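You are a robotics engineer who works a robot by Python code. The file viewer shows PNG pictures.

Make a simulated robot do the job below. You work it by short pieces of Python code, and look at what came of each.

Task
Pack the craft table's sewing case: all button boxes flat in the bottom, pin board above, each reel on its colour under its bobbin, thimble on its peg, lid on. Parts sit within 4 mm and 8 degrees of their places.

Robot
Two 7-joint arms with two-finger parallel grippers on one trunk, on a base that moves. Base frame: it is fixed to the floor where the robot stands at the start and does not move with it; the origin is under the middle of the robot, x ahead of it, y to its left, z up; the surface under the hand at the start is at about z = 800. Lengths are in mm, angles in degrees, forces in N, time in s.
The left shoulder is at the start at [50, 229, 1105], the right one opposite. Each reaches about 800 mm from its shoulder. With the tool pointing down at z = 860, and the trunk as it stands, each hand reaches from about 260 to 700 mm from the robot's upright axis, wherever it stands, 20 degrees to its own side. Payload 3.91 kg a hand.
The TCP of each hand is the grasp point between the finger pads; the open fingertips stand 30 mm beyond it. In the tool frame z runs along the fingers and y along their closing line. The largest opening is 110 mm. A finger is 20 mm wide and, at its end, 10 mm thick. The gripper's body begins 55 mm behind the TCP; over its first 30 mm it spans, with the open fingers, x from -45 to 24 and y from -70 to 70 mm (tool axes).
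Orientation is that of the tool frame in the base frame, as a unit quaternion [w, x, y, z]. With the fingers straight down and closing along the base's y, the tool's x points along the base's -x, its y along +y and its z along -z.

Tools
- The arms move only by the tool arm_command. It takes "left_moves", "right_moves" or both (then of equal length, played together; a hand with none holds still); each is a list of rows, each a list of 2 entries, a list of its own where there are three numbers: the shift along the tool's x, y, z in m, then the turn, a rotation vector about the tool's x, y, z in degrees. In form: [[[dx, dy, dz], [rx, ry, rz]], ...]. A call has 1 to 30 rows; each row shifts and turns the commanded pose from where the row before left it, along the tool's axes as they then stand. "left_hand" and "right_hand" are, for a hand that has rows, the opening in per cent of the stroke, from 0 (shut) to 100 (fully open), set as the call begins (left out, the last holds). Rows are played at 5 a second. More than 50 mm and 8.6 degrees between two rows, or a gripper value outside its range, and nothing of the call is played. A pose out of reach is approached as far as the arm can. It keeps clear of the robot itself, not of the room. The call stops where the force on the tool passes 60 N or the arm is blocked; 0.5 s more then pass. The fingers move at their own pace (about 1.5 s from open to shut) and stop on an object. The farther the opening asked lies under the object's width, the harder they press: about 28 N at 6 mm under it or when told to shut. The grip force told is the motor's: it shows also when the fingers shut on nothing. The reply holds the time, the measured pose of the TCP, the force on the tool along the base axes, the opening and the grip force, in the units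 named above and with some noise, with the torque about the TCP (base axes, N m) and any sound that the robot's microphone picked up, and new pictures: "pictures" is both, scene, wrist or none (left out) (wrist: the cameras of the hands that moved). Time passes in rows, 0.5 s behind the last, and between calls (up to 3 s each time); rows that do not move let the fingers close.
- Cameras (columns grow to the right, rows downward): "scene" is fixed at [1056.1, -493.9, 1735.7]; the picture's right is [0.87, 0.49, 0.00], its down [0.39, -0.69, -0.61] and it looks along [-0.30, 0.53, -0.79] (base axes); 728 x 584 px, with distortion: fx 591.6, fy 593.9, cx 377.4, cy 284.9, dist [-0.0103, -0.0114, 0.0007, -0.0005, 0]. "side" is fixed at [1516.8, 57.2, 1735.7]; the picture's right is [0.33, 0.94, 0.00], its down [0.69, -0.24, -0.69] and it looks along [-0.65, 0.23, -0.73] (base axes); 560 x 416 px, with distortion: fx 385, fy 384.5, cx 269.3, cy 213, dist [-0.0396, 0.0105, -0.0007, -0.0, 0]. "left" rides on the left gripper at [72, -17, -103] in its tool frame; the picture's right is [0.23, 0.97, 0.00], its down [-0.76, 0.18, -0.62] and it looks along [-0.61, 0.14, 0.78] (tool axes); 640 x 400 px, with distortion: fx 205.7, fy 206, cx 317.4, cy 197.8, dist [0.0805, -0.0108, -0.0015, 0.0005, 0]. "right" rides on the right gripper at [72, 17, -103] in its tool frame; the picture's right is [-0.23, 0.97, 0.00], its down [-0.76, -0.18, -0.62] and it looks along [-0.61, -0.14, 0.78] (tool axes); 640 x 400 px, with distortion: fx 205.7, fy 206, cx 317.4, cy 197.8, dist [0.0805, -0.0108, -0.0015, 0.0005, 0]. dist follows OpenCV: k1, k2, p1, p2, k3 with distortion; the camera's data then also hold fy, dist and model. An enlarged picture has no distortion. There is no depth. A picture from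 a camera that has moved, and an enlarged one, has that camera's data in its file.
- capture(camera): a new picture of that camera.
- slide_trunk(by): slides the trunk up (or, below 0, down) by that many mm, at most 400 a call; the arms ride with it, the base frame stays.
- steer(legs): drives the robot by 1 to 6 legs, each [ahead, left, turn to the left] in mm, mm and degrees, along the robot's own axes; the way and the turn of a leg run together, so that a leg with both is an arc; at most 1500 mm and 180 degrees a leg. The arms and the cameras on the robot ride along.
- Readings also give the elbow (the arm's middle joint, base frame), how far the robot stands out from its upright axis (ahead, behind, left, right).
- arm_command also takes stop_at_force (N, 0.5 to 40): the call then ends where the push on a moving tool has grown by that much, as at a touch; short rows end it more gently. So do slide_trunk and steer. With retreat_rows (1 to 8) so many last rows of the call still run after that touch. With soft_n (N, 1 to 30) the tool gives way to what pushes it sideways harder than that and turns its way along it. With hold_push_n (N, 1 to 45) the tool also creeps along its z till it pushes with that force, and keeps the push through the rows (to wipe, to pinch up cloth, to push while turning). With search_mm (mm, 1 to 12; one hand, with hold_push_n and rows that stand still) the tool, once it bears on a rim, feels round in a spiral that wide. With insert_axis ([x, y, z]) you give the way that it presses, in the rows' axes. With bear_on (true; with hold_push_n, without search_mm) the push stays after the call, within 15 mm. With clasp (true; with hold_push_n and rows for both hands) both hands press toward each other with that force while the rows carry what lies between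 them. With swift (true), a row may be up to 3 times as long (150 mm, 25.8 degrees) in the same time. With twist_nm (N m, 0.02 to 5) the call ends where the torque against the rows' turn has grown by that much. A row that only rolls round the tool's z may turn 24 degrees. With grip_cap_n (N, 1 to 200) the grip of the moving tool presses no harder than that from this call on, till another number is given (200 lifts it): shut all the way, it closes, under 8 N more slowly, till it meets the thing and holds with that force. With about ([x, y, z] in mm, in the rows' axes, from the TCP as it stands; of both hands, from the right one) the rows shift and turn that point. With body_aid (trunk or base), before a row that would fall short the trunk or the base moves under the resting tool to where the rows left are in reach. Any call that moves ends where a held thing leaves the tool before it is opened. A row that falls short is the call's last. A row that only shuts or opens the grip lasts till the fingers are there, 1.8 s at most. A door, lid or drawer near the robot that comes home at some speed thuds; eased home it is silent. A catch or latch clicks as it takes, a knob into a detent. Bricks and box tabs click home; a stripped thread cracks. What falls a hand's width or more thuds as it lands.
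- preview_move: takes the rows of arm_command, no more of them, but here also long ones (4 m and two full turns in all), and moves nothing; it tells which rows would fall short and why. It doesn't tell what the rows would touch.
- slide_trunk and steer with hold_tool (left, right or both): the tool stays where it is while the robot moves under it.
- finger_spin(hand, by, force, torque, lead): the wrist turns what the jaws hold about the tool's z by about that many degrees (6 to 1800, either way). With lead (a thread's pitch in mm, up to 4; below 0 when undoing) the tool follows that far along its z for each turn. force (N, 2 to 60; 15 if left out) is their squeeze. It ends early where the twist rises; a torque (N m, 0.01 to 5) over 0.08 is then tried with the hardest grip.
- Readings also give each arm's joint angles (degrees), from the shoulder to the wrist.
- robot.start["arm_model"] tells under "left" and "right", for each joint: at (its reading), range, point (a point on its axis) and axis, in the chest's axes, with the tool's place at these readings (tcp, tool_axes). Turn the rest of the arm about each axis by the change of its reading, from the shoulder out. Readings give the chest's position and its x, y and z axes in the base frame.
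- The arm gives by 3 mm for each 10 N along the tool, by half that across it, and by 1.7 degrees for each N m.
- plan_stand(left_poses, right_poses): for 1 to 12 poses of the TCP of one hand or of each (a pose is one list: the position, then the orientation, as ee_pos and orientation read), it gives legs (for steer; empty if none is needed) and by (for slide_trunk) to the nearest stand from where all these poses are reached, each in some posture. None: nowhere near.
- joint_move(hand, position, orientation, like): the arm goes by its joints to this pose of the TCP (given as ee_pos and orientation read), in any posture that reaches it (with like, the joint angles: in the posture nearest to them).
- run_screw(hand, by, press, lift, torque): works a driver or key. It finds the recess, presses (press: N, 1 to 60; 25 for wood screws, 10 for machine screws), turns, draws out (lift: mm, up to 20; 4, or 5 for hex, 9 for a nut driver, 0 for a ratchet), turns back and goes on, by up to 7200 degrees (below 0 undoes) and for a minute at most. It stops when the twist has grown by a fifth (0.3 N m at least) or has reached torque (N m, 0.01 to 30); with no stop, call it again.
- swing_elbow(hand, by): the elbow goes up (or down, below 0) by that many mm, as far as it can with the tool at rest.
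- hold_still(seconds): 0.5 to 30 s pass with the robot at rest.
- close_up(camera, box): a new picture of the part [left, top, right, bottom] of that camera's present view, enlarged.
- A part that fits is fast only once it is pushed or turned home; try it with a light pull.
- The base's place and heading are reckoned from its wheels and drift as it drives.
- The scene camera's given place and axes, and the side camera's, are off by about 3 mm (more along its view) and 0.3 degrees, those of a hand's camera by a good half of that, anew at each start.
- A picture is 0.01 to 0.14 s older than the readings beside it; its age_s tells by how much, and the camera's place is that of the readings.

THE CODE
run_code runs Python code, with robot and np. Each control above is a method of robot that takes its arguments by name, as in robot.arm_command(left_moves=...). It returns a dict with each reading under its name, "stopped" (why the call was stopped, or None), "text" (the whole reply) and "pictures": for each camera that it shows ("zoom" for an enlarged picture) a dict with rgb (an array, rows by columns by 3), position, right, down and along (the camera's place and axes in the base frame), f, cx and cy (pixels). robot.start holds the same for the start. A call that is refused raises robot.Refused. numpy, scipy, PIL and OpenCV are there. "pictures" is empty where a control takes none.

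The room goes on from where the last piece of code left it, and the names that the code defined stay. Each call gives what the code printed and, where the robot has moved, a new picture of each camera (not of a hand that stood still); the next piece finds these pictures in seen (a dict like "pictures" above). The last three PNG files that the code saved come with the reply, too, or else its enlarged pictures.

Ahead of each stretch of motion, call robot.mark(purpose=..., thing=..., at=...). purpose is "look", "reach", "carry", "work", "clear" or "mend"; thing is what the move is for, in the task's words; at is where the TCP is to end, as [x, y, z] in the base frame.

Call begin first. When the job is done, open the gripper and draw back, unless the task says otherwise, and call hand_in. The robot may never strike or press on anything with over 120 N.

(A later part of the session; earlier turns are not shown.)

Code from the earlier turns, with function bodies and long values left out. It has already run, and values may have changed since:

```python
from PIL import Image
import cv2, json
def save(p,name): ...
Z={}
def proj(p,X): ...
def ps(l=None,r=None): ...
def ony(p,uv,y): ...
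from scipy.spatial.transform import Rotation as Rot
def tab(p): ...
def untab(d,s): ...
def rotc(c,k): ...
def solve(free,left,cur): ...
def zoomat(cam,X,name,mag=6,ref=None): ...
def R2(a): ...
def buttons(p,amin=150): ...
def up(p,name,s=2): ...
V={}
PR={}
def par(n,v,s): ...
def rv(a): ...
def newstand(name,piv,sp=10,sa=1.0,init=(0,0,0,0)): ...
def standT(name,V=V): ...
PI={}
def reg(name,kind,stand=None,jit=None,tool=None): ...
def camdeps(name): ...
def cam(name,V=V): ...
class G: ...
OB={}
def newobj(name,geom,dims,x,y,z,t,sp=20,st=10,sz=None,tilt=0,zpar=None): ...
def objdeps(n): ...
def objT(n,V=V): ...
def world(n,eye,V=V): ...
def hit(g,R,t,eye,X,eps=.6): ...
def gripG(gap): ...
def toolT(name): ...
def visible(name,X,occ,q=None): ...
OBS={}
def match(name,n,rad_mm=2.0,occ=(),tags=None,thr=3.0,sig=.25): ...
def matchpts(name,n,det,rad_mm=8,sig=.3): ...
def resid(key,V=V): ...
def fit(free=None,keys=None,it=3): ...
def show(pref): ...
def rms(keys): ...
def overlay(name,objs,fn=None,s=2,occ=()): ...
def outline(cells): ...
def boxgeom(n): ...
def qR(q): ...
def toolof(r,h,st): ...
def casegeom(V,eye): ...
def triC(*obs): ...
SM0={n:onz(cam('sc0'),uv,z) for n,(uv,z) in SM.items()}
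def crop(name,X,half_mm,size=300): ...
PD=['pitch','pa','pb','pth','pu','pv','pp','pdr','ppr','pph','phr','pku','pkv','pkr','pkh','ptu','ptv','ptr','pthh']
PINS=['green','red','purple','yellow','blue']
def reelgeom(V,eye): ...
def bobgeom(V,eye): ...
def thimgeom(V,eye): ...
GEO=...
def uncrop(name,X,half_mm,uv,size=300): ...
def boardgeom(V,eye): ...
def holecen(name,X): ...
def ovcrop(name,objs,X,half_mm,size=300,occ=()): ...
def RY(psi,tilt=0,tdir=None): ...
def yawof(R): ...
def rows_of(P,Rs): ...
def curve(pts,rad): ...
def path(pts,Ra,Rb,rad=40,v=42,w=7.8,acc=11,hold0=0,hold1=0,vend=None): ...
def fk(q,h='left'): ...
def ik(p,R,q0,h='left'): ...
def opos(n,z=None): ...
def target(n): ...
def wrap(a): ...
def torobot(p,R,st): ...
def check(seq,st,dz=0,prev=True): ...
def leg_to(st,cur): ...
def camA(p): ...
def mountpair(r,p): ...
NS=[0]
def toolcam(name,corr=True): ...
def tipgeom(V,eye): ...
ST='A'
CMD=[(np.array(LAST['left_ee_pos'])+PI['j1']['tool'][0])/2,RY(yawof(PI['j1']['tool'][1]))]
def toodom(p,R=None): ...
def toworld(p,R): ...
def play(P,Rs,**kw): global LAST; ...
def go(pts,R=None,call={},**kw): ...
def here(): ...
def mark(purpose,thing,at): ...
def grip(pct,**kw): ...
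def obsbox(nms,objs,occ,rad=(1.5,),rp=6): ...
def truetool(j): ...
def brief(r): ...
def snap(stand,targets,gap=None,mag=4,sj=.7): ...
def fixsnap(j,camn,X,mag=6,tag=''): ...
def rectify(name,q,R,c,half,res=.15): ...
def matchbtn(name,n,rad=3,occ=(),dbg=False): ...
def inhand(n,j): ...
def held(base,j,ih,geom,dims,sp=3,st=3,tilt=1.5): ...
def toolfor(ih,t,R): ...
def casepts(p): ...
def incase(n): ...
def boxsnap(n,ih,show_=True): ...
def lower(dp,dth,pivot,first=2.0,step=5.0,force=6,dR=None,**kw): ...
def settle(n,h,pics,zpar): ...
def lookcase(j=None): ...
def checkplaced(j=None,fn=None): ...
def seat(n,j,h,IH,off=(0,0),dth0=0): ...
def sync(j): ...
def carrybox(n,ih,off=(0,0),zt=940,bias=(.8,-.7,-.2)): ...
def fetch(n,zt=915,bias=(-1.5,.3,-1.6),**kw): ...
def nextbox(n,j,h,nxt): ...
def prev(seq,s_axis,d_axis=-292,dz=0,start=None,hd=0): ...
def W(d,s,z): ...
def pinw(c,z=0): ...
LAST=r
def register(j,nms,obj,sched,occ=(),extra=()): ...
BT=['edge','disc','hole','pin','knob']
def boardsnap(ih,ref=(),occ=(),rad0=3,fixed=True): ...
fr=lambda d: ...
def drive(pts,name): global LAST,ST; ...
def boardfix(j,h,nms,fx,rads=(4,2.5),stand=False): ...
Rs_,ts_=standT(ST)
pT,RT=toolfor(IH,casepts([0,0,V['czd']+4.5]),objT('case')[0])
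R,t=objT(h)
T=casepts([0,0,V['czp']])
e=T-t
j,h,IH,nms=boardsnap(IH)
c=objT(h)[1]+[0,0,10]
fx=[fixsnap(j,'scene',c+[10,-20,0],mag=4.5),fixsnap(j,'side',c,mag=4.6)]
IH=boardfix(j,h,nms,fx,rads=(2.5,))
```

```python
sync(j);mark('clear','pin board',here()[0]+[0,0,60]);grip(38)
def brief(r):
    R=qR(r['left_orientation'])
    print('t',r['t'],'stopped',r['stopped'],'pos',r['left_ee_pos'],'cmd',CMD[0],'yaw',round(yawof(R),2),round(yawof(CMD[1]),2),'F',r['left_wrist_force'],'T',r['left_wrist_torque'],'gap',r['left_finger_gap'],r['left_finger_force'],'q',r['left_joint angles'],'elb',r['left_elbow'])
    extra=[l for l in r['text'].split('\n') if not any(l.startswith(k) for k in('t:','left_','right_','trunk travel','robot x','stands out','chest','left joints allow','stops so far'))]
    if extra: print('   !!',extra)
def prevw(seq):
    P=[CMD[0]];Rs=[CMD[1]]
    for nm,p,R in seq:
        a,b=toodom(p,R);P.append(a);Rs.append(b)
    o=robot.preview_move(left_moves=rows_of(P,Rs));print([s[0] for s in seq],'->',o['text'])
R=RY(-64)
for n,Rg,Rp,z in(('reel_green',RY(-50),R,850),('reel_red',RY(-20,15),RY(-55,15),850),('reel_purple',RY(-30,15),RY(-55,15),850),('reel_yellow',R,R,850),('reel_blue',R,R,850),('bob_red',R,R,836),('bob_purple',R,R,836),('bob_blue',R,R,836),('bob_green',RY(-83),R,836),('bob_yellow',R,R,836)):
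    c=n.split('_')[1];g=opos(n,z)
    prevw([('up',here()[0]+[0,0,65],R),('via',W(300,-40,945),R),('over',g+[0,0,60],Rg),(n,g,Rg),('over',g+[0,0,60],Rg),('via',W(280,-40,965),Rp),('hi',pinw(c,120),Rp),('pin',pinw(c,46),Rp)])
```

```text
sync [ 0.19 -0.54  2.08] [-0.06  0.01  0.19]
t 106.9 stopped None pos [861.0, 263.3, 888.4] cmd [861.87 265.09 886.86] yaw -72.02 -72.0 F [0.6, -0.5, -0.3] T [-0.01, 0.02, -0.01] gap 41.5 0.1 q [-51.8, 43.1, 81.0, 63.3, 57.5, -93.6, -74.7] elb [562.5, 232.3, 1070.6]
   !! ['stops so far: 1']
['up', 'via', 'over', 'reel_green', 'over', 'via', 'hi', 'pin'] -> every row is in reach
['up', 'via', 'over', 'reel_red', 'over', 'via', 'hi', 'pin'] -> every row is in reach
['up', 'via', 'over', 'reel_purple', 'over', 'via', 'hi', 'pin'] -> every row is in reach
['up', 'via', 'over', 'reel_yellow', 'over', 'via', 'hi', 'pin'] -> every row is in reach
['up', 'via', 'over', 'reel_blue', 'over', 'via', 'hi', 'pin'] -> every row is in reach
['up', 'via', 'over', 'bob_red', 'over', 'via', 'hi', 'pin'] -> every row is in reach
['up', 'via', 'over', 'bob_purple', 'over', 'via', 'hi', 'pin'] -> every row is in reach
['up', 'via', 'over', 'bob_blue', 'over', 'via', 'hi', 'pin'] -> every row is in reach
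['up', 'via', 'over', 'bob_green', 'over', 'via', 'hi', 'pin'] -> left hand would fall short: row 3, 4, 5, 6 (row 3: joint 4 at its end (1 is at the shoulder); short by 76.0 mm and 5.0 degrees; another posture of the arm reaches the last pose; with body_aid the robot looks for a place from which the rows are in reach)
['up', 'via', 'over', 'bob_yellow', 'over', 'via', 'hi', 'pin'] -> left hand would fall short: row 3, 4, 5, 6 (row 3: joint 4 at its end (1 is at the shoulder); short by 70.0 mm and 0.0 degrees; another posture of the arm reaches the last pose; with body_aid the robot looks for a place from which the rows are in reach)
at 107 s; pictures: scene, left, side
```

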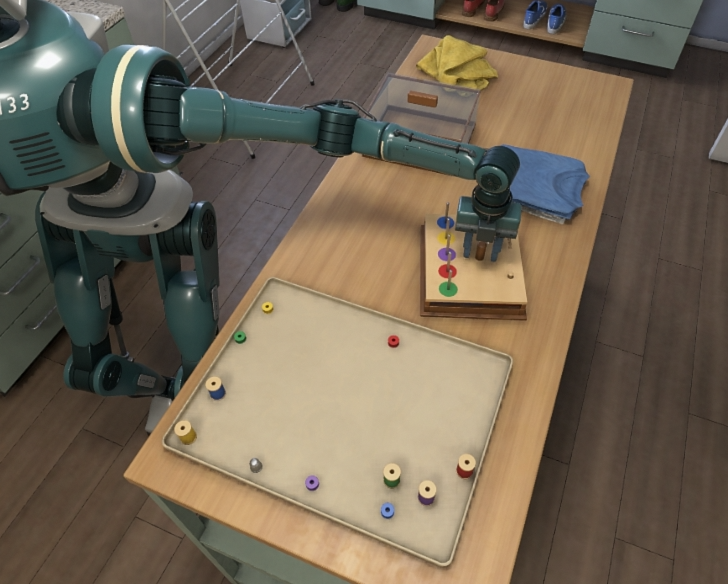

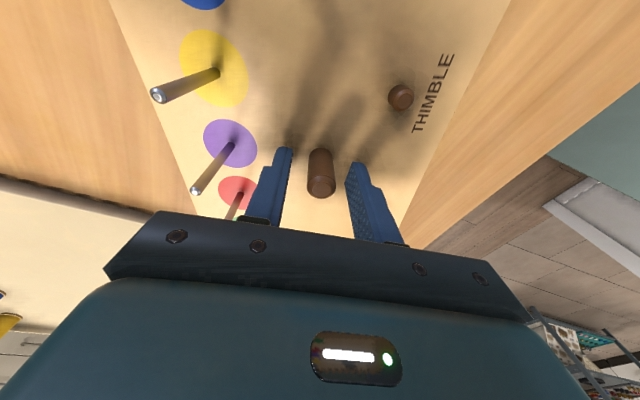

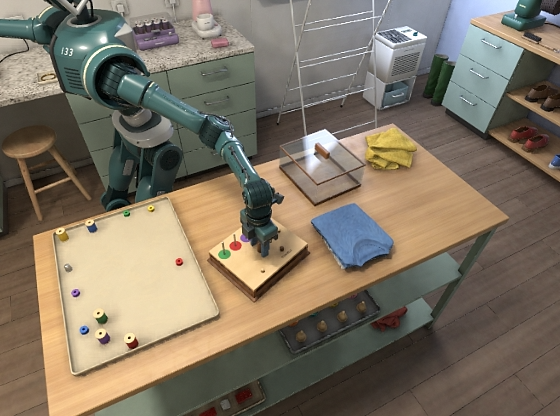

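```python
src6=r'''
DONE=[]      # placed small parts (object names)
GONE=set()
def kind(n): return n.split('_')[0].split('@')[0].rstrip('!')
STAGS={'reel':['top','hole','bot','side'],'bob':['top','hole','bot'],'thimble':['bot','sh','top']}
def reachsmall(n,R,zg,via=(),zup=952,zover=62,bias=(0,0,0),opening=None,rad=(30,60)):
    g=opos(n)+[0,0,zg];p0=here()[0];mark('reach',NAME(n),g);g=g-bias
    pts=[[p0[0],p0[1],zup]]+list(via)+[g+[0,0,zover],g]
    rr=[rad[0]]+[90]*len(via)+[min(rad[1],zover*.55)]
    go(pts,R,rad=rr,hold0=zup-p0[2]-10,hold1=35,v=46,w=8.3,call={} if opening is None else dict(left_hand=opening))
    return seesmall(n)
def NAME(n):
    k=n.split('_');return 'thimble' if k[0]=='thimble' else k[1]+(' reel' if k[0]=='reel' else ' bobbin')
def seesmall(n,rads=(3,1.5,.9)):
    c=opos(n)+[0,0,{'reel':22,'bob':6,'thimble':11}[kind(n)]]
    j,nms=snap(ST,[c,c],mag=[1.5,4.2],sj=.8)
    d=CMD[0]-PI[j]['tool'][0]
    for k,a in zip('xyz',d): V[f'{j}.{k}']=a/2;PR[f'{j}.{k}']=(a/4,1.2)
    rest=[m for m in SM0 if m not in GONE]
    for rad in rads:
        match(nms[1],n,rad,occ=rest,thr=4,sig=max(.25,rad/5))
        for m in rest: match(nms[0],m,rad,occ=rest,thr=4,sig=max(.3,rad/5))
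        fit(lambda d:d.startswith(j+'.'),[k for k in OBS if k[0] in nms],it=2)
    rms([k for k in OBS if k[0] in nms]);sync(j);ih=inhand(n,j);p,Rt=truetool(j);print('tool - part (world)',p-opos(n),'in tool',ih[1])
    overlay(nms[1],rest,'a',s=1.6);return j,ih,nms
'''
open('h6.py','w').write(src6);exec(src6)
bh_=h
j,IH,nms=reachsmall('reel_green',RY(-48),46,via=[W(400,-120,950)])
newobj('board!',boardgeom,PD,V[bh_+'.x'],V[bh_+'.y'],V[bh_+'.z'],V[bh_+'.t'],sp=2,st=1,sz=1.5,tilt=.05)
def lookboard(j,objs=(),fitboard=True):
    NS[0]+=1;k=f'k{NS[0]}';out=[]
    for camn,tag,X,m in(('scene','A',[-15,45,65],6),('scene','B',[0,-55,50],6),('side','',[0,0,55],5.2)):
        nm=k+camn+tag;zoomat(camn,casepts(X),nm,mag=m);reg(nm,camn,tool=PI[j]['tool'] if j else None);out.append(nm)
    occ=['board!','case']+DONE
    for rad in(1.5,.9):
        for nm in out:
            match(nm,'board!',rad,occ=occ,tags=BT,thr=5)
            for m in objs: match(nm,m,rad,occ=occ,thr=4)
        fit(lambda d:(fitboard and d.startswith('board!.')) or d.split('.')[0] in objs,[k for k in OBS if k[0] in out],it=2)
    rms([k for k in OBS if k[0] in out]);R,t=objT('board!');Rc,tc=objT('case')
    print('board rel case',Rc.T@(t-tc),round(wrap(V['board!.t']-V['case.t']),2),round(V['board!.a'],2),round(V['board!.b'],2))
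    for m in objs:
        Ro,to=objT(m);print(m,R.T@(to-seatpos(m.rstrip('!'))))
    return out
def seatpos(n):
    R,t=objT('board!');k=kind(n)
    if k=='thimble': return R@[V['ptu'],V['ptv'],V['pth']]+t
    return R@[V['pu'],V['pv']+(PINS.index(n.split('_')[1])-2)*V['pp'],V['pth']+(V['rh'] if k=='bob' else 0)]+t
pics=lookboard(j);overlay(pics[1],['board!','case'],'b',s=1.6)
z=robot.close_up(camera='scene',box=[490,285,540,325])['pictures']['zoom'];save(z,'c.png')
```

```text
t 111.0 stopped None pos [907.0, -190.3, 847.9] cmd [ 910.71 -190.62  849.5 ] yaw -48.16 -47.97 F [-0.2, 0.4, -0.1] T [0.01, -0.01, 0.04] gap 41.5 0.2 q [25.7, 60.8, -15.7, 54.8, 61.3, -85.2, -1.9] elb [687.3, 12.2, 1074.7]
j39_1/reel_green/e:84:0.20 j39_0/reel_green/e:84:0.20 j39_0/reel_purple/e:3:0.49 j39_0/reel_red/e:85:0.17 j39_0/bob_purple/e:62:0.08 j39_0/bob_blue/e:45:0.07
sync [-1.74  0.36 -1.76] [ 0.06  0.03 -0.04]
tool - part (world) [-1.74  0.36 44.24] in tool [-1.48  1.04 44.24]
k40sceneA/board!/e:265:0.05 k40sceneB/board!/e:247:0.05 k40side/board!/e:322:0.06
board rel case [ 0.15 -0.61 43.69] 0.36 -0.0 -0.02
at 111 s; pictures: scene, left, side, a.png, b.png, c.png
```

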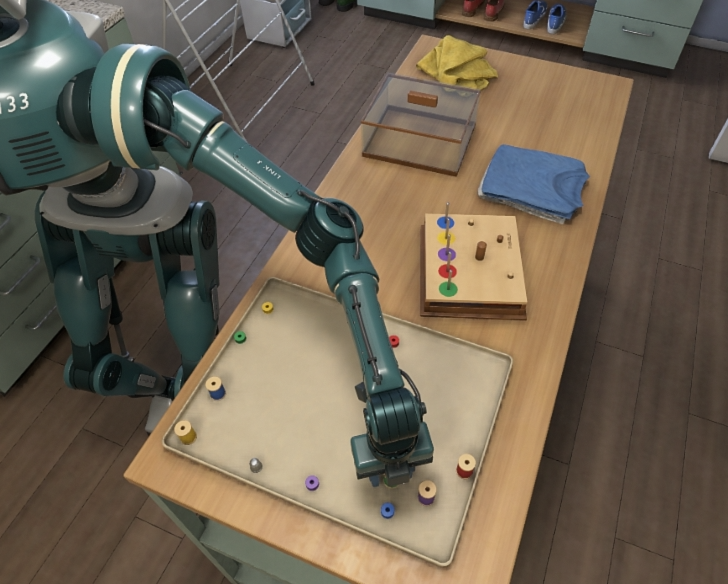

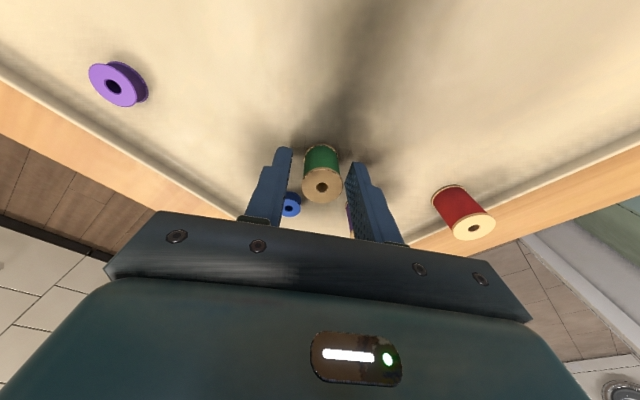

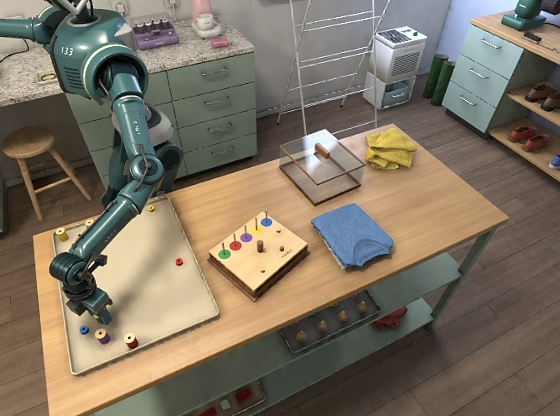

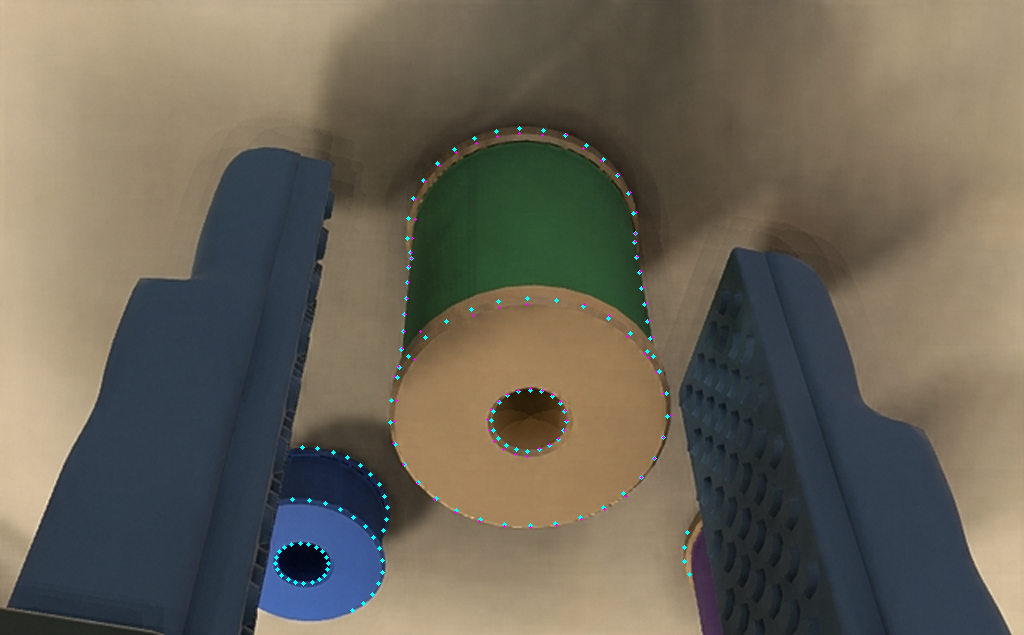

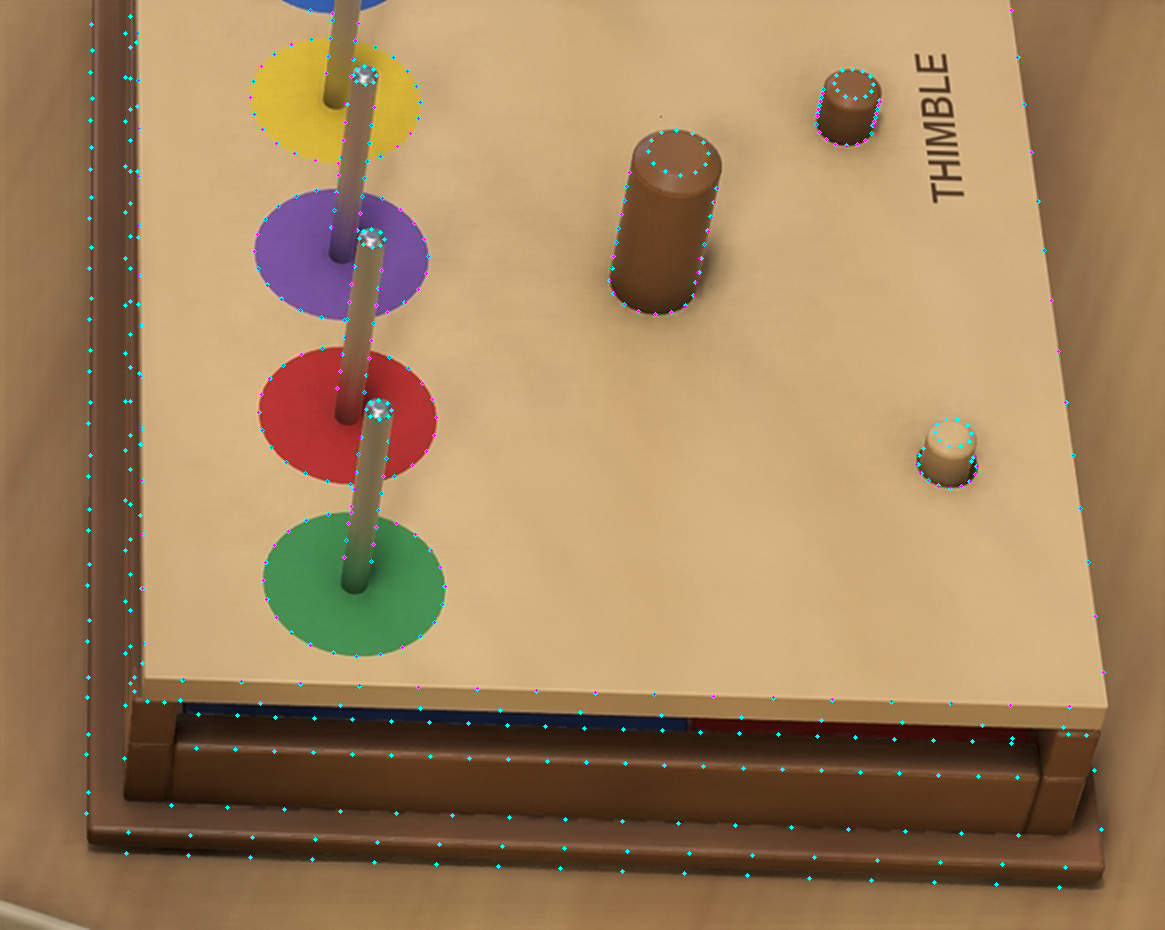

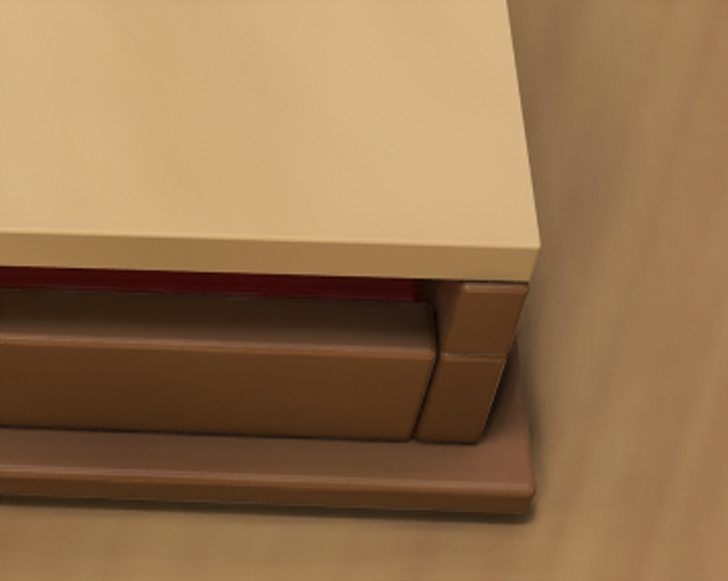

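```python
src7=r'''
def tipof(n):
    R,t=objT('board!');s=seatpos(n)
    return np.array([s[0],s[1],t[2]+V['pth']+(V['pthh'] if kind(n)=='thimble' else V['pph'])])
def carrysmall(n,ih,Rp,via=(),zup=60,over=26,hover=4.5,bias=(0,0,0)):
    GONE.add(n);ih=(ih[0],np.array([ih[1][0],-.2,ih[1][2]]));p0,R0_=here()
    # the part keeps upright: only turn the hand about the vertical
    dpsi=wrap(Rp-yawof(R0_));Rt=rv([0,0,dpsi])@R0_
    pT=tipof(n)+[0,0,hover]-Rt@ih[1];mark('carry',NAME(n),seatpos(n)-Rt@ih[1]);pT=pT-bias
    pts=[p0+[0,0,zup]]+list(via)+[pT+[0,0,over],pT]
    go(pts,Rt,rad=[zup*.5]+[90]*len(via)+[over*.5],hold0=zup*.7,hold1=over+25,v=46,w=8.3)
    return smallsnap(n,ih)
def smallsnap(n,ih,show_=True,rad0=2.0):
    k=kind(n);p,Rt=here();b=p+Rt@ih[1];c=b+[0,0,{'reel':19,'bob':6,'thimble':11}[k]];s=seatpos(n)
    j,nms=snap(ST,[c,np.array([s[0],s[1],850])+Rt@[10,0,0],np.array([s[0],s[1],870])+Rt@[15,0,0]],mag=[4.6,1.3,2.5],sj=.9)
    d=CMD[0]-PI[j]['tool'][0]
    for kk,a in zip('xyz',d): V[f'{j}.{kk}']=a/2
    fx=[fixsnap(j,'scene',b),fixsnap(j,'side',b)]
    h=held(n,j,ih,*GEO[k],sp=1.5,st=1e-5,tilt=.7);occ=[h,'board!','case']+DONE
    ks=lambda:[kk for kk in OBS if kk[0] in nms+fx]
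    for rad in(2.5,1.2,.8):
        for nm in nms[1:]:
            match(nm,'board!',rad,occ=occ,tags=BT,thr=5)
            for m in DONE: match(nm,m,rad,occ=occ,thr=4,tags=['top','hole'])
        fit(lambda d:d.startswith(j+'.'),ks(),it=2)
    h=held(n,j,ih,*GEO[k],sp=1.5,st=1e-5,tilt=.7)
    for rad in(rad0,1.0,.6):
        match(nms[0],h,rad,occ=occ,thr=4,sig=.2)
        if rad<1.5:
            for nm in fx: match(nm,h,rad+.2,occ=occ,thr=4,sig=.25)
        fit(lambda d:d.startswith(j+'.') or d.startswith(h+'.'),ks(),it=2)
    R,t=objT(h);Rc=objT('board!')[0];e=t-s
    print(n,'rel seat (u,v,z)',Rc.T@e,'above tip',round(t[2]-tipof(n)[2],2),'tilt',round(V[h+'.a'],2),round(V[h+'.b'],2));show(h+'.');rms(ks())
    ih2=inhand(h,j);print('in hand',ih2[1])
    if show_:
        a=overlay(nms[0],[h],s=1.2,occ=occ);b_=overlay(nms[1],occ[:2]+DONE,s=1.2)
        Image.fromarray(np.hstack([a,b_])).save('a.png')
        Image.fromarray(np.hstack([ovcrop(nm,[h,'board!']+DONE,b+[0,0,4],42,600) for nm in fx])).save('b.png')
    return j,h,ih2,nms,fx
'''
open('h7.py','w').write(src7);exec(src7)
grip(0,grip_cap_n=15)
j,h,IH,nms,fx=carrysmall('reel_green',IH,-64,via=[W(385,-100,975)],bias=(1,0,1))
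```

```text
t 112.1 stopped None pos [906.9, -190.2, 847.7] cmd [ 908.97 -190.26  847.74] yaw -48.16 -47.97 F [0.0, -0.4, -0.5] T [0.0, -0.02, 0.01] gap 25.9 13.2 q [25.7, 60.8, -15.7, 54.8, 61.3, -85.2, -1.9] elb [687.3, 12.2, 1074.7]
t 115.9 stopped None pos [840.4, 164.5, 954.8] cmd [838.6  167.26 953.14] yaw -64.01 -63.97 F [-0.2, -0.1, -0.3] T [-0.02, -0.03, 0.03] gap 25.9 13.4 q [-50.9, 41.7, 82.3, 88.0, 59.6, -107.2, -47.3] elb [555.7, 230.6, 1067.5]
reel_green rel seat (u,v,z) [ 1.1   0.13 62.72] above tip 6.63 tilt -0.41 -0.54
reel_green@j41.x=839.41(0.07) reel_green@j41.y=160.11(0.08) reel_green@j41.t=-15.91(0.00) reel_green@j41.z=912.07(0.11) reel_green@j41.a=-0.41(0.15) reel_green@j41.b=-0.54(0.16)
j41_1/board!/e:128:0.11 j41_2/board!/e:92:0.12 j41_0/reel_green@j41/e:63:0.10 j41_scene/reel_green@j41/e:30:0.19 j41_side/reel_green@j41/e:15:0.19
in hand [-0.77 -0.25 42.33]
at 116 s; pictures: scene, left, side, a.png, b.png
```

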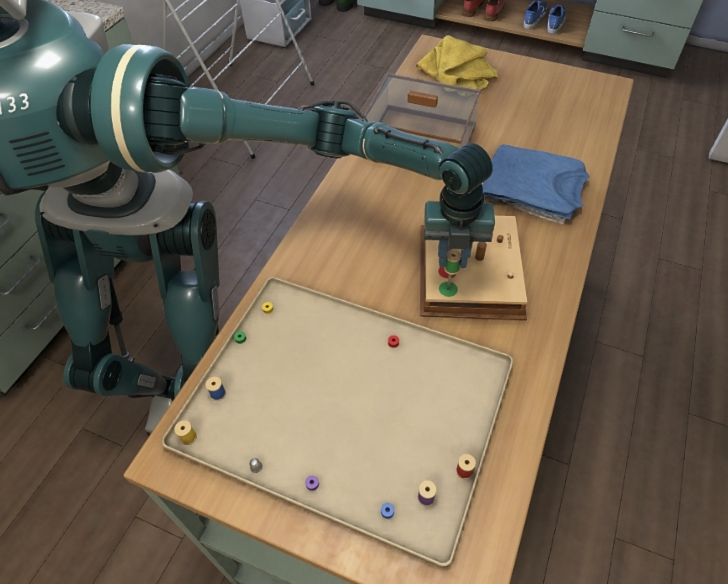

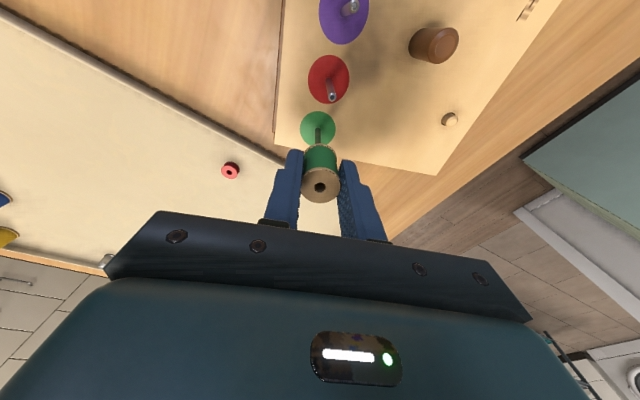

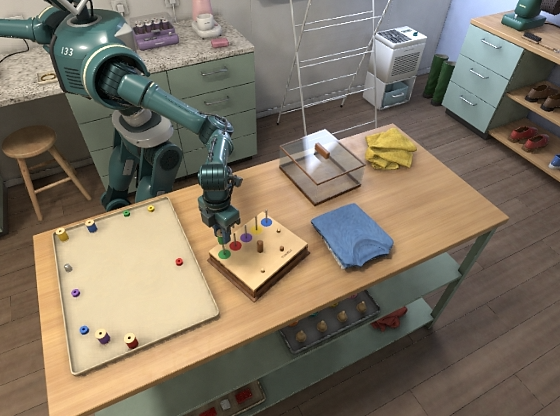

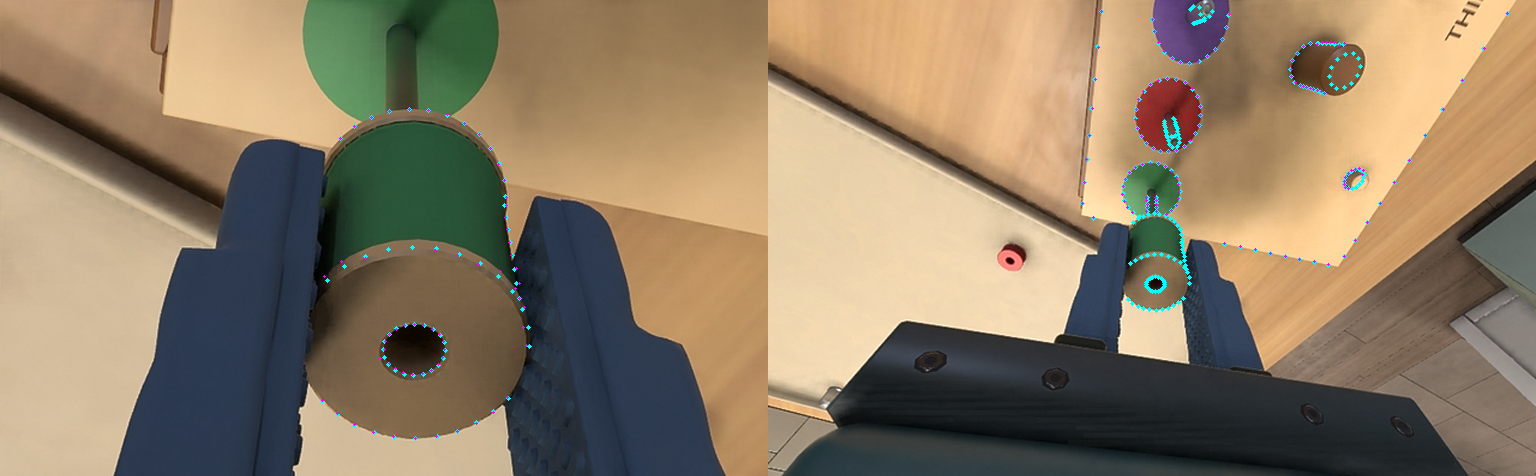

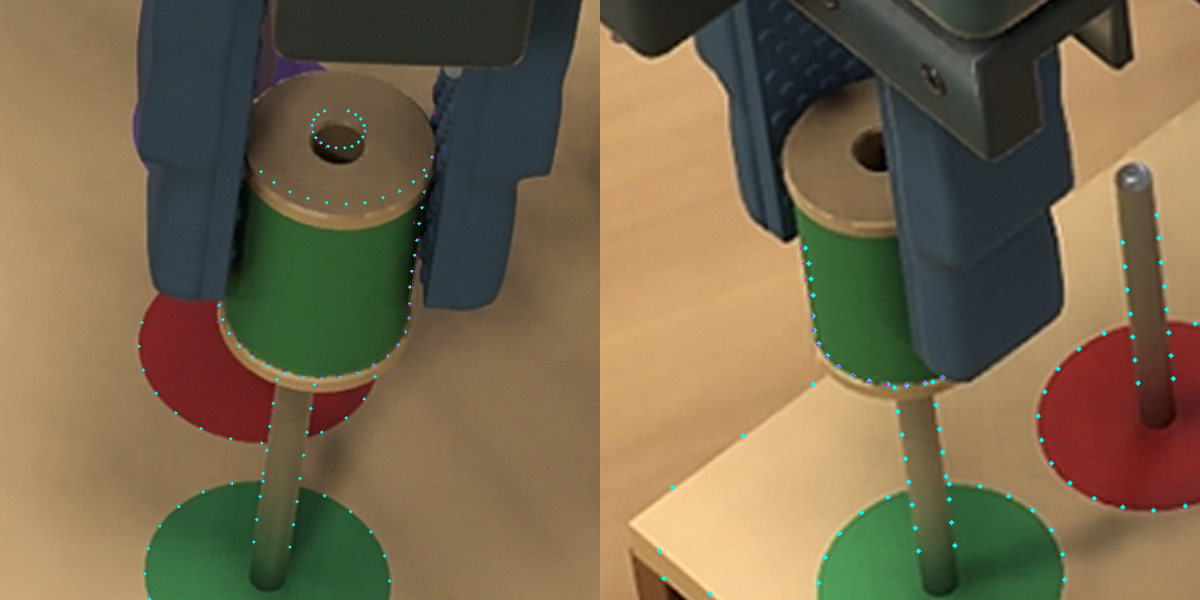

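```python
src8=r'''
par('rf',2.0,.5);par('bf',1.2,.4);par('bthr',9.5,.6)
def reelgeom(V,eye):
    g=G();r,h,f,q=V['rr'],V['rh'],V['rf'],V['rthr']
    g.circ(0,0,r-.1,h-.3,40,'top');g.circ(0,0,V['rhole'],h-.2,24,'hole');g.circ(0,0,r,.3,40,'bot');g.sil(0,0,q,f,h-f,eye,10,'side')
    g.circ(0,0,r,h-f,40,'fl');g.circ(0,0,q,f,40,'fl2')
    g.cyl+=[(0,0,q,0,h),(0,0,r,h-f,h-.3),(0,0,r,0.3,f)];return g.done()
GEO['reel']=(reelgeom,['rr','rh','rhole','rthr','rf'])
for o in OB:
    if o.startswith('reel'): OB[o]['geom']=reelgeom;OB[o]['dims']=GEO['reel'][1]
def profiles(name,n,occ,rad=4,tags=None):
    q=cam(name);g,R,t=world(n,q['position']);X=g.P@R.T+t;T=g.T@R.T;ok=visible(name,X,set(occ)|{n},q)
    if tags is not None: ok&=np.isin(g.tag,tags)
    X,T=X[ok],T[ok]
    if len(X)==0: return None
    uv=proj(q,X);tg=proj(q,X+T*.5)-uv;tg/=np.linalg.norm(tg,axis=1)[:,None];nr=np.stack([-tg[:,1],tg[:,0]],1);ppm=(q['f']/((X-q['position'])@q['along']))[:,None]
    J=np.stack([((proj(q,X+e)-uv)*nr).sum(1) for e in np.eye(3)],1)/ppm
    s=np.arange(-rad-.2,rad+.21,.05);im=cv2.GaussianBlur(Z[name]['rgb'].astype(np.float32),(0,0),max(.7,.12*ppm.mean()));im=np.sqrt(im+8)*16
    pts=(uv[:,None]+nr[:,None]*(s[None,:,None]*ppm[:,None])).astype(np.float32);pr=cv2.remap(im,pts[...,0],pts[...,1],cv2.INTER_LINEAR,borderMode=cv2.BORDER_REPLICATE)
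    gr=np.linalg.norm(pr[:,8:]-pr[:,:-8],axis=2);return s[4:-4],gr/(gr+25),J
def search(pics,n,occ,span=(2.5,2.5,1.5),step=.2,tags=None,sz=None):
    ax=[np.arange(-a,a+1e-6,step) if a else np.zeros(1) for a in span];D=np.stack(np.meshgrid(*ax,indexing='ij'),-1).reshape(-1,3);S=np.zeros(len(D));N=0
    for nm in pics:
        o=profiles(nm,n,occ,rad=max(span)*1.8,tags=tags)
        if o is None: continue
        s,gr,J=o;k=np.clip(np.round((D@J.T-s[0])/.05).astype(int),0,len(s)-1);S+=gr[np.arange(len(J))[None],k].sum(1);N+=len(J)
    d=D[S.argmax()];return d,S.max()/max(N,1),np.median(S)/max(N,1)
def shift(n,d):
    for k,a in zip((n+'.x',n+'.y',OB[n]['zpar']),d): V[k]+=a;PR[k]=(V[k],PR[k][1])
def gripG(gap):
    g=G();h=gap/2
    for s in (1,-1):
        for x0,x1,th,z0,z1 in ((-10.7,10.7,11,12,30.5),(-11.5,11.5,15,-5,13),(-14,14,21,-56,-5)):
            g.box.append(((x0,min(s*(h+.2),s*(h+th)),z0),(x1,max(s*(h+.2),s*(h+th)),z1)))
    g.box.append(((-48,-18,-95),(0,18,-53)));g.box.append(((-26,-75,-125),(26,75,-53)));g.box.append(((-45,-45,-230),(45,45,-120)))
    return g
'''
open('h8.py','w').write(src8);exec(src8)
n='reel_green';ih0=inhand(n,'j39');ih0=(ih0[0],np.array([ih0[1][0],-.2,ih0[1][2]]))
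h=held(n,j,ih0,*GEO['reel'],sp=1.5,st=1e-5,tilt=.5);occ=[h,'board!','case']
d,s1,s0=search([nms[0]]+fx,h,occ);print(d,s1,s0);shift(h,d)
rk=[k for k in OBS if k[1].startswith('reel') and k[1]!=h]
for rad in(.7,.5):
    for k in rk: match(k[0],k[1],rad,occ=[m for m in SM0],thr=4)
    for nm in [nms[0]]+fx: match(nm,h,rad,occ=occ,thr=4,sig=.2)
    fit(lambda d:d in GEO['reel'][1] or d.startswith(h+'.') or d.startswith('j39.'),[k for k in OBS if k[1].startswith('reel') or k[0].startswith('j39')],it=2)
print({k:round(float(V[k]),2) for k in GEO['reel'][1]});show(h+'.');IH=inhand(h,j);print(IH[1],inhand(n,'j39')[1]);R,t=objT(h);print(objT('board!')[0].T@(t-seatpos(n)),t[2]-tipof(n)[2])
rms([k for k in OBS if k[1]==h])
overlay(nms[0],[h],'a',s=1.8,occ=occ);Image.fromarray(np.hstack([ovcrop(nm,[h,'board!'],t+[0,0,10],36,600) for nm in fx])).save('b.png')
```

```text
[ 0.1 -0.1  0.1] 0.5131386938990127 0.24952669976984412
{'rr': 13.35, 'rh': 37.94, 'rhole': 3.58, 'rthr': 12.72, 'rf': 2.67}
reel_green@j41.x=839.95(0.04) reel_green@j41.y=159.49(0.04) reel_green@j41.t=-15.91(0.00) reel_green@j41.z=910.24(0.04) reel_green@j41.a=0.20(0.08) reel_green@j41.b=-0.24(0.08)
[-1.56 -0.04 44.16] [-1.45  1.05 44.26]
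[ 1.3  -0.66 60.89] 4.801854522742929
j41_0/reel_green@j41/e:115:0.09 j41_scene/reel_green@j41/e:104:0.11 j41_side/reel_green@j41/e:75:0.14
at 116 s; pictures: a.png, b.png
```

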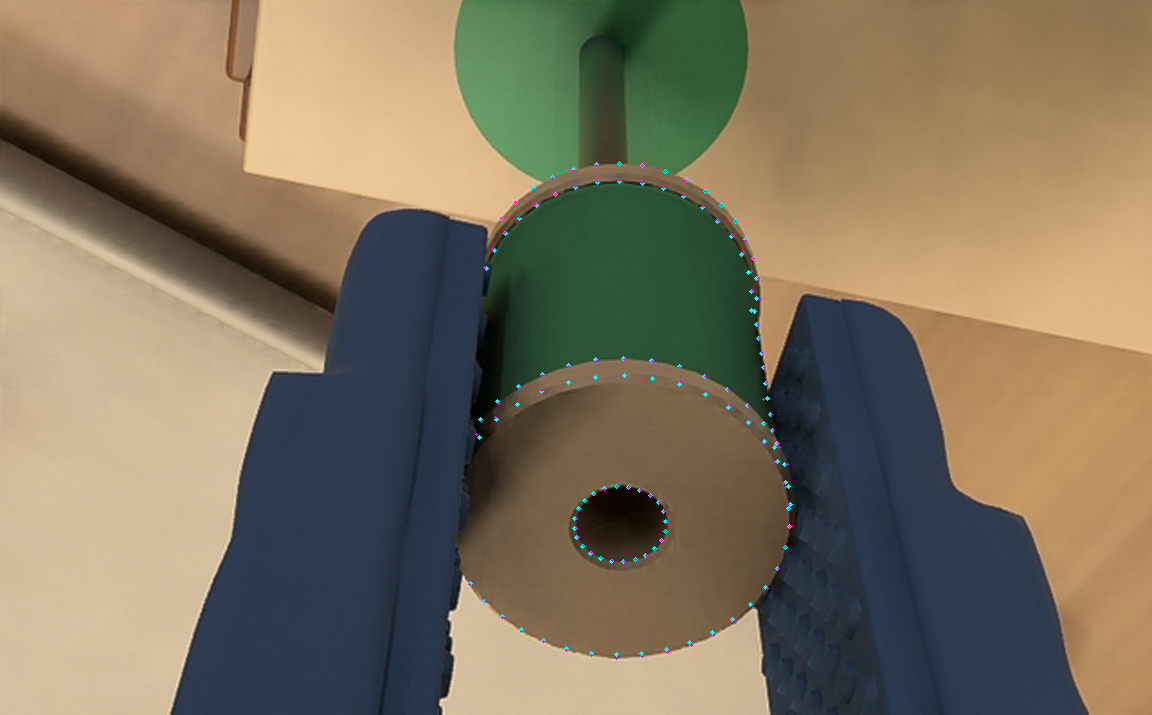

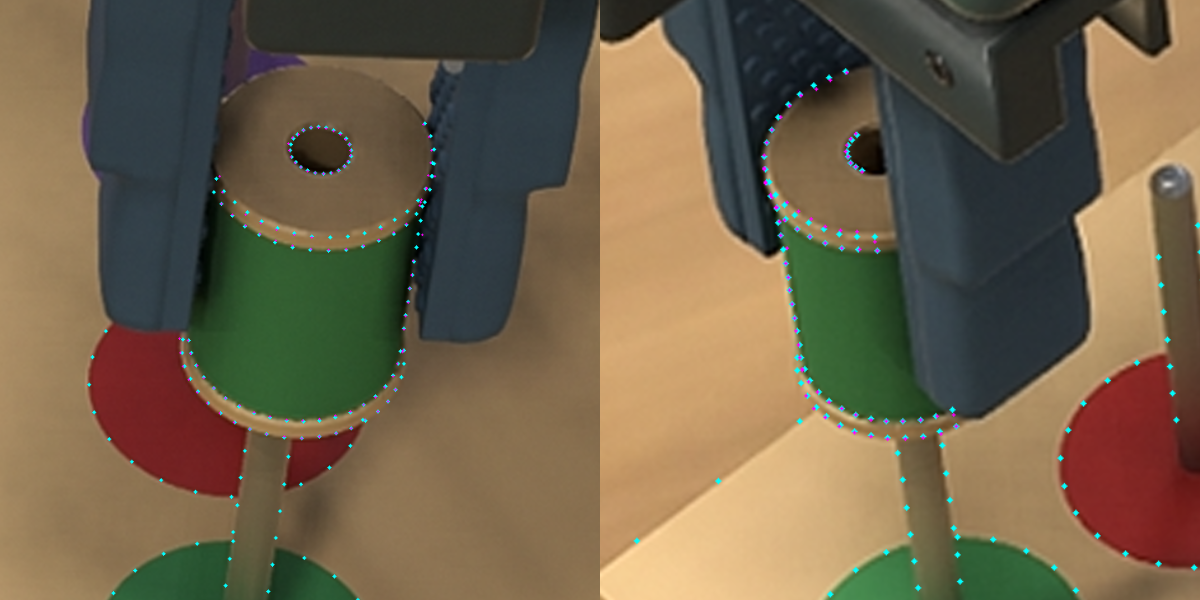

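```python
src9=r'''
def smallsnap(n,ih,show_=True):
    k=kind(n);p,Rt=here();b=p+Rt@ih[1];c=b+[0,0,{'reel':19,'bob':6,'thimble':11}[k]];s=seatpos(n)
    j,nms=snap(ST,[c,np.array([s[0],s[1],850])+Rt@[10,0,0],np.array([s[0],s[1],870])+Rt@[15,0,0]],mag=[4.6,1.3,2.5],sj=.9)
    d=CMD[0]-PI[j]['tool'][0]
    for kk,a in zip('xyz',d): V[f'{j}.{kk}']=a/2
    fx=[fixsnap(j,'scene',b),fixsnap(j,'side',b)]
    h=held(n,j,ih,*GEO[k],sp=1.5,st=1e-5,tilt=.6);occ=[h,'board!','case']+DONE
    ks=lambda:[kk for kk in OBS if kk[0] in nms+fx]
    for rad in(2.5,1.2,.7):
        for nm in nms[1:]:
            match(nm,'board!',rad,occ=occ,tags=BT,thr=5)
            if rad<1:
                for m in DONE: match(nm,m,rad,occ=occ,thr=4,tags=['top','hole','fl'])
        fit(lambda d:d.startswith(j+'.'),ks(),it=2)
    h=held(n,j,ih,*GEO[k],sp=1.5,st=1e-5,tilt=.6)
    d,s1,s0=search([nms[0]]+fx,h,occ,span=(2,2,1.6));shift(h,d);print('search',d,round(s1,2),round(s0,2))
    for rad in(.7,.5):
        for nm in [nms[0]]+fx: match(nm,h,rad,occ=occ,thr=4,sig=.2)
        fit(lambda d:d.startswith(j+'.') or d.startswith(h+'.'),ks(),it=2)
    R,t=objT(h);Rc=objT('board!')[0];e=t-s
    print(n,'rel seat (u,v,z)',Rc.T@e,'above tip',round(t[2]-tipof(n)[2],2),'tilt',round(V[h+'.a'],2),round(V[h+'.b'],2));rms(ks())
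    ih2=inhand(h,j);print('in hand',ih2[1])
    if show_:
        a=overlay(nms[0],[h],s=1.2,occ=occ);b_=overlay(nms[1],occ[:2]+DONE,s=1.2)
        Image.fromarray(np.hstack([a,b_])).save('a.png')
        Image.fromarray(np.hstack([ovcrop(nm,[h,'board!']+DONE,b+[0,0,6],38,520) for nm in fx])).save('b.png')
    return j,h,ih2,nms,fx
def thread(n,j,h,IH,gain=.85,force=5,extra=.2):
    sync(j);R,t=objT(h);e=seatpos(n)-t
    r=lower(np.array([gain*e[0],gain*e[1],e[2]-extra]),0,t,force=force,step=4.8)
    out=smallsnap(n,IH);e=objT(out[1])[1]-seatpos(n)
    return out,(abs(e[2])<1.6 and np.hypot(*e[:2])<1.8)
def letgo(n,j,h,opening):
    sync(j);mark('clear',NAME(n),here()[0]+[0,0,60]);grip(opening)
    s=seatpos(n);newobj(n+'!',*GEO[kind(n)],V[h+'.x'],V[h+'.y'],s[2],0,sp=1,st=1e-5,sz=.6);DONE.append(n+'!')
'''
open('h9.py','w').write(src9);exec(src9)
(j,h,IH,nms,fx),ok=thread('reel_green',j,h,IH);print(ok)
```

```text
sync [2.29 0.01 1.23] [-0.02  0.05  0.05]
t 119.2 stopped None pos [836.7, 166.5, 894.5] cmd [839.67 167.27 893.28] yaw -64.01 -63.97 F [0.5, 0.0, 1.7] T [-0.01, -0.01, -0.01] gap 25.9 13.6 q [-47.7, 38.5, 74.6, 85.2, 56.6, -99.5, -48.9] elb [545.9, 228.2, 1046.9]
search [-0.2  0.2  0.6] 0.49 0.3
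reel_green rel seat (u,v,z) [-0.92  0.8   0.57] above tip -55.51 tilt 0.29 -0.05
j42_1/board!/e:117:0.14 j42_2/board!/e:57:0.09 j42_0/reel_green@j42/e:111:0.13 j42_scene/reel_green@j42/e:96:0.19 j42_side/reel_green@j42/e:67:0.19
in hand [-1.35 -0.17 43.67]
True
at 119 s; pictures: scene, left, side, a.png, b.png
```

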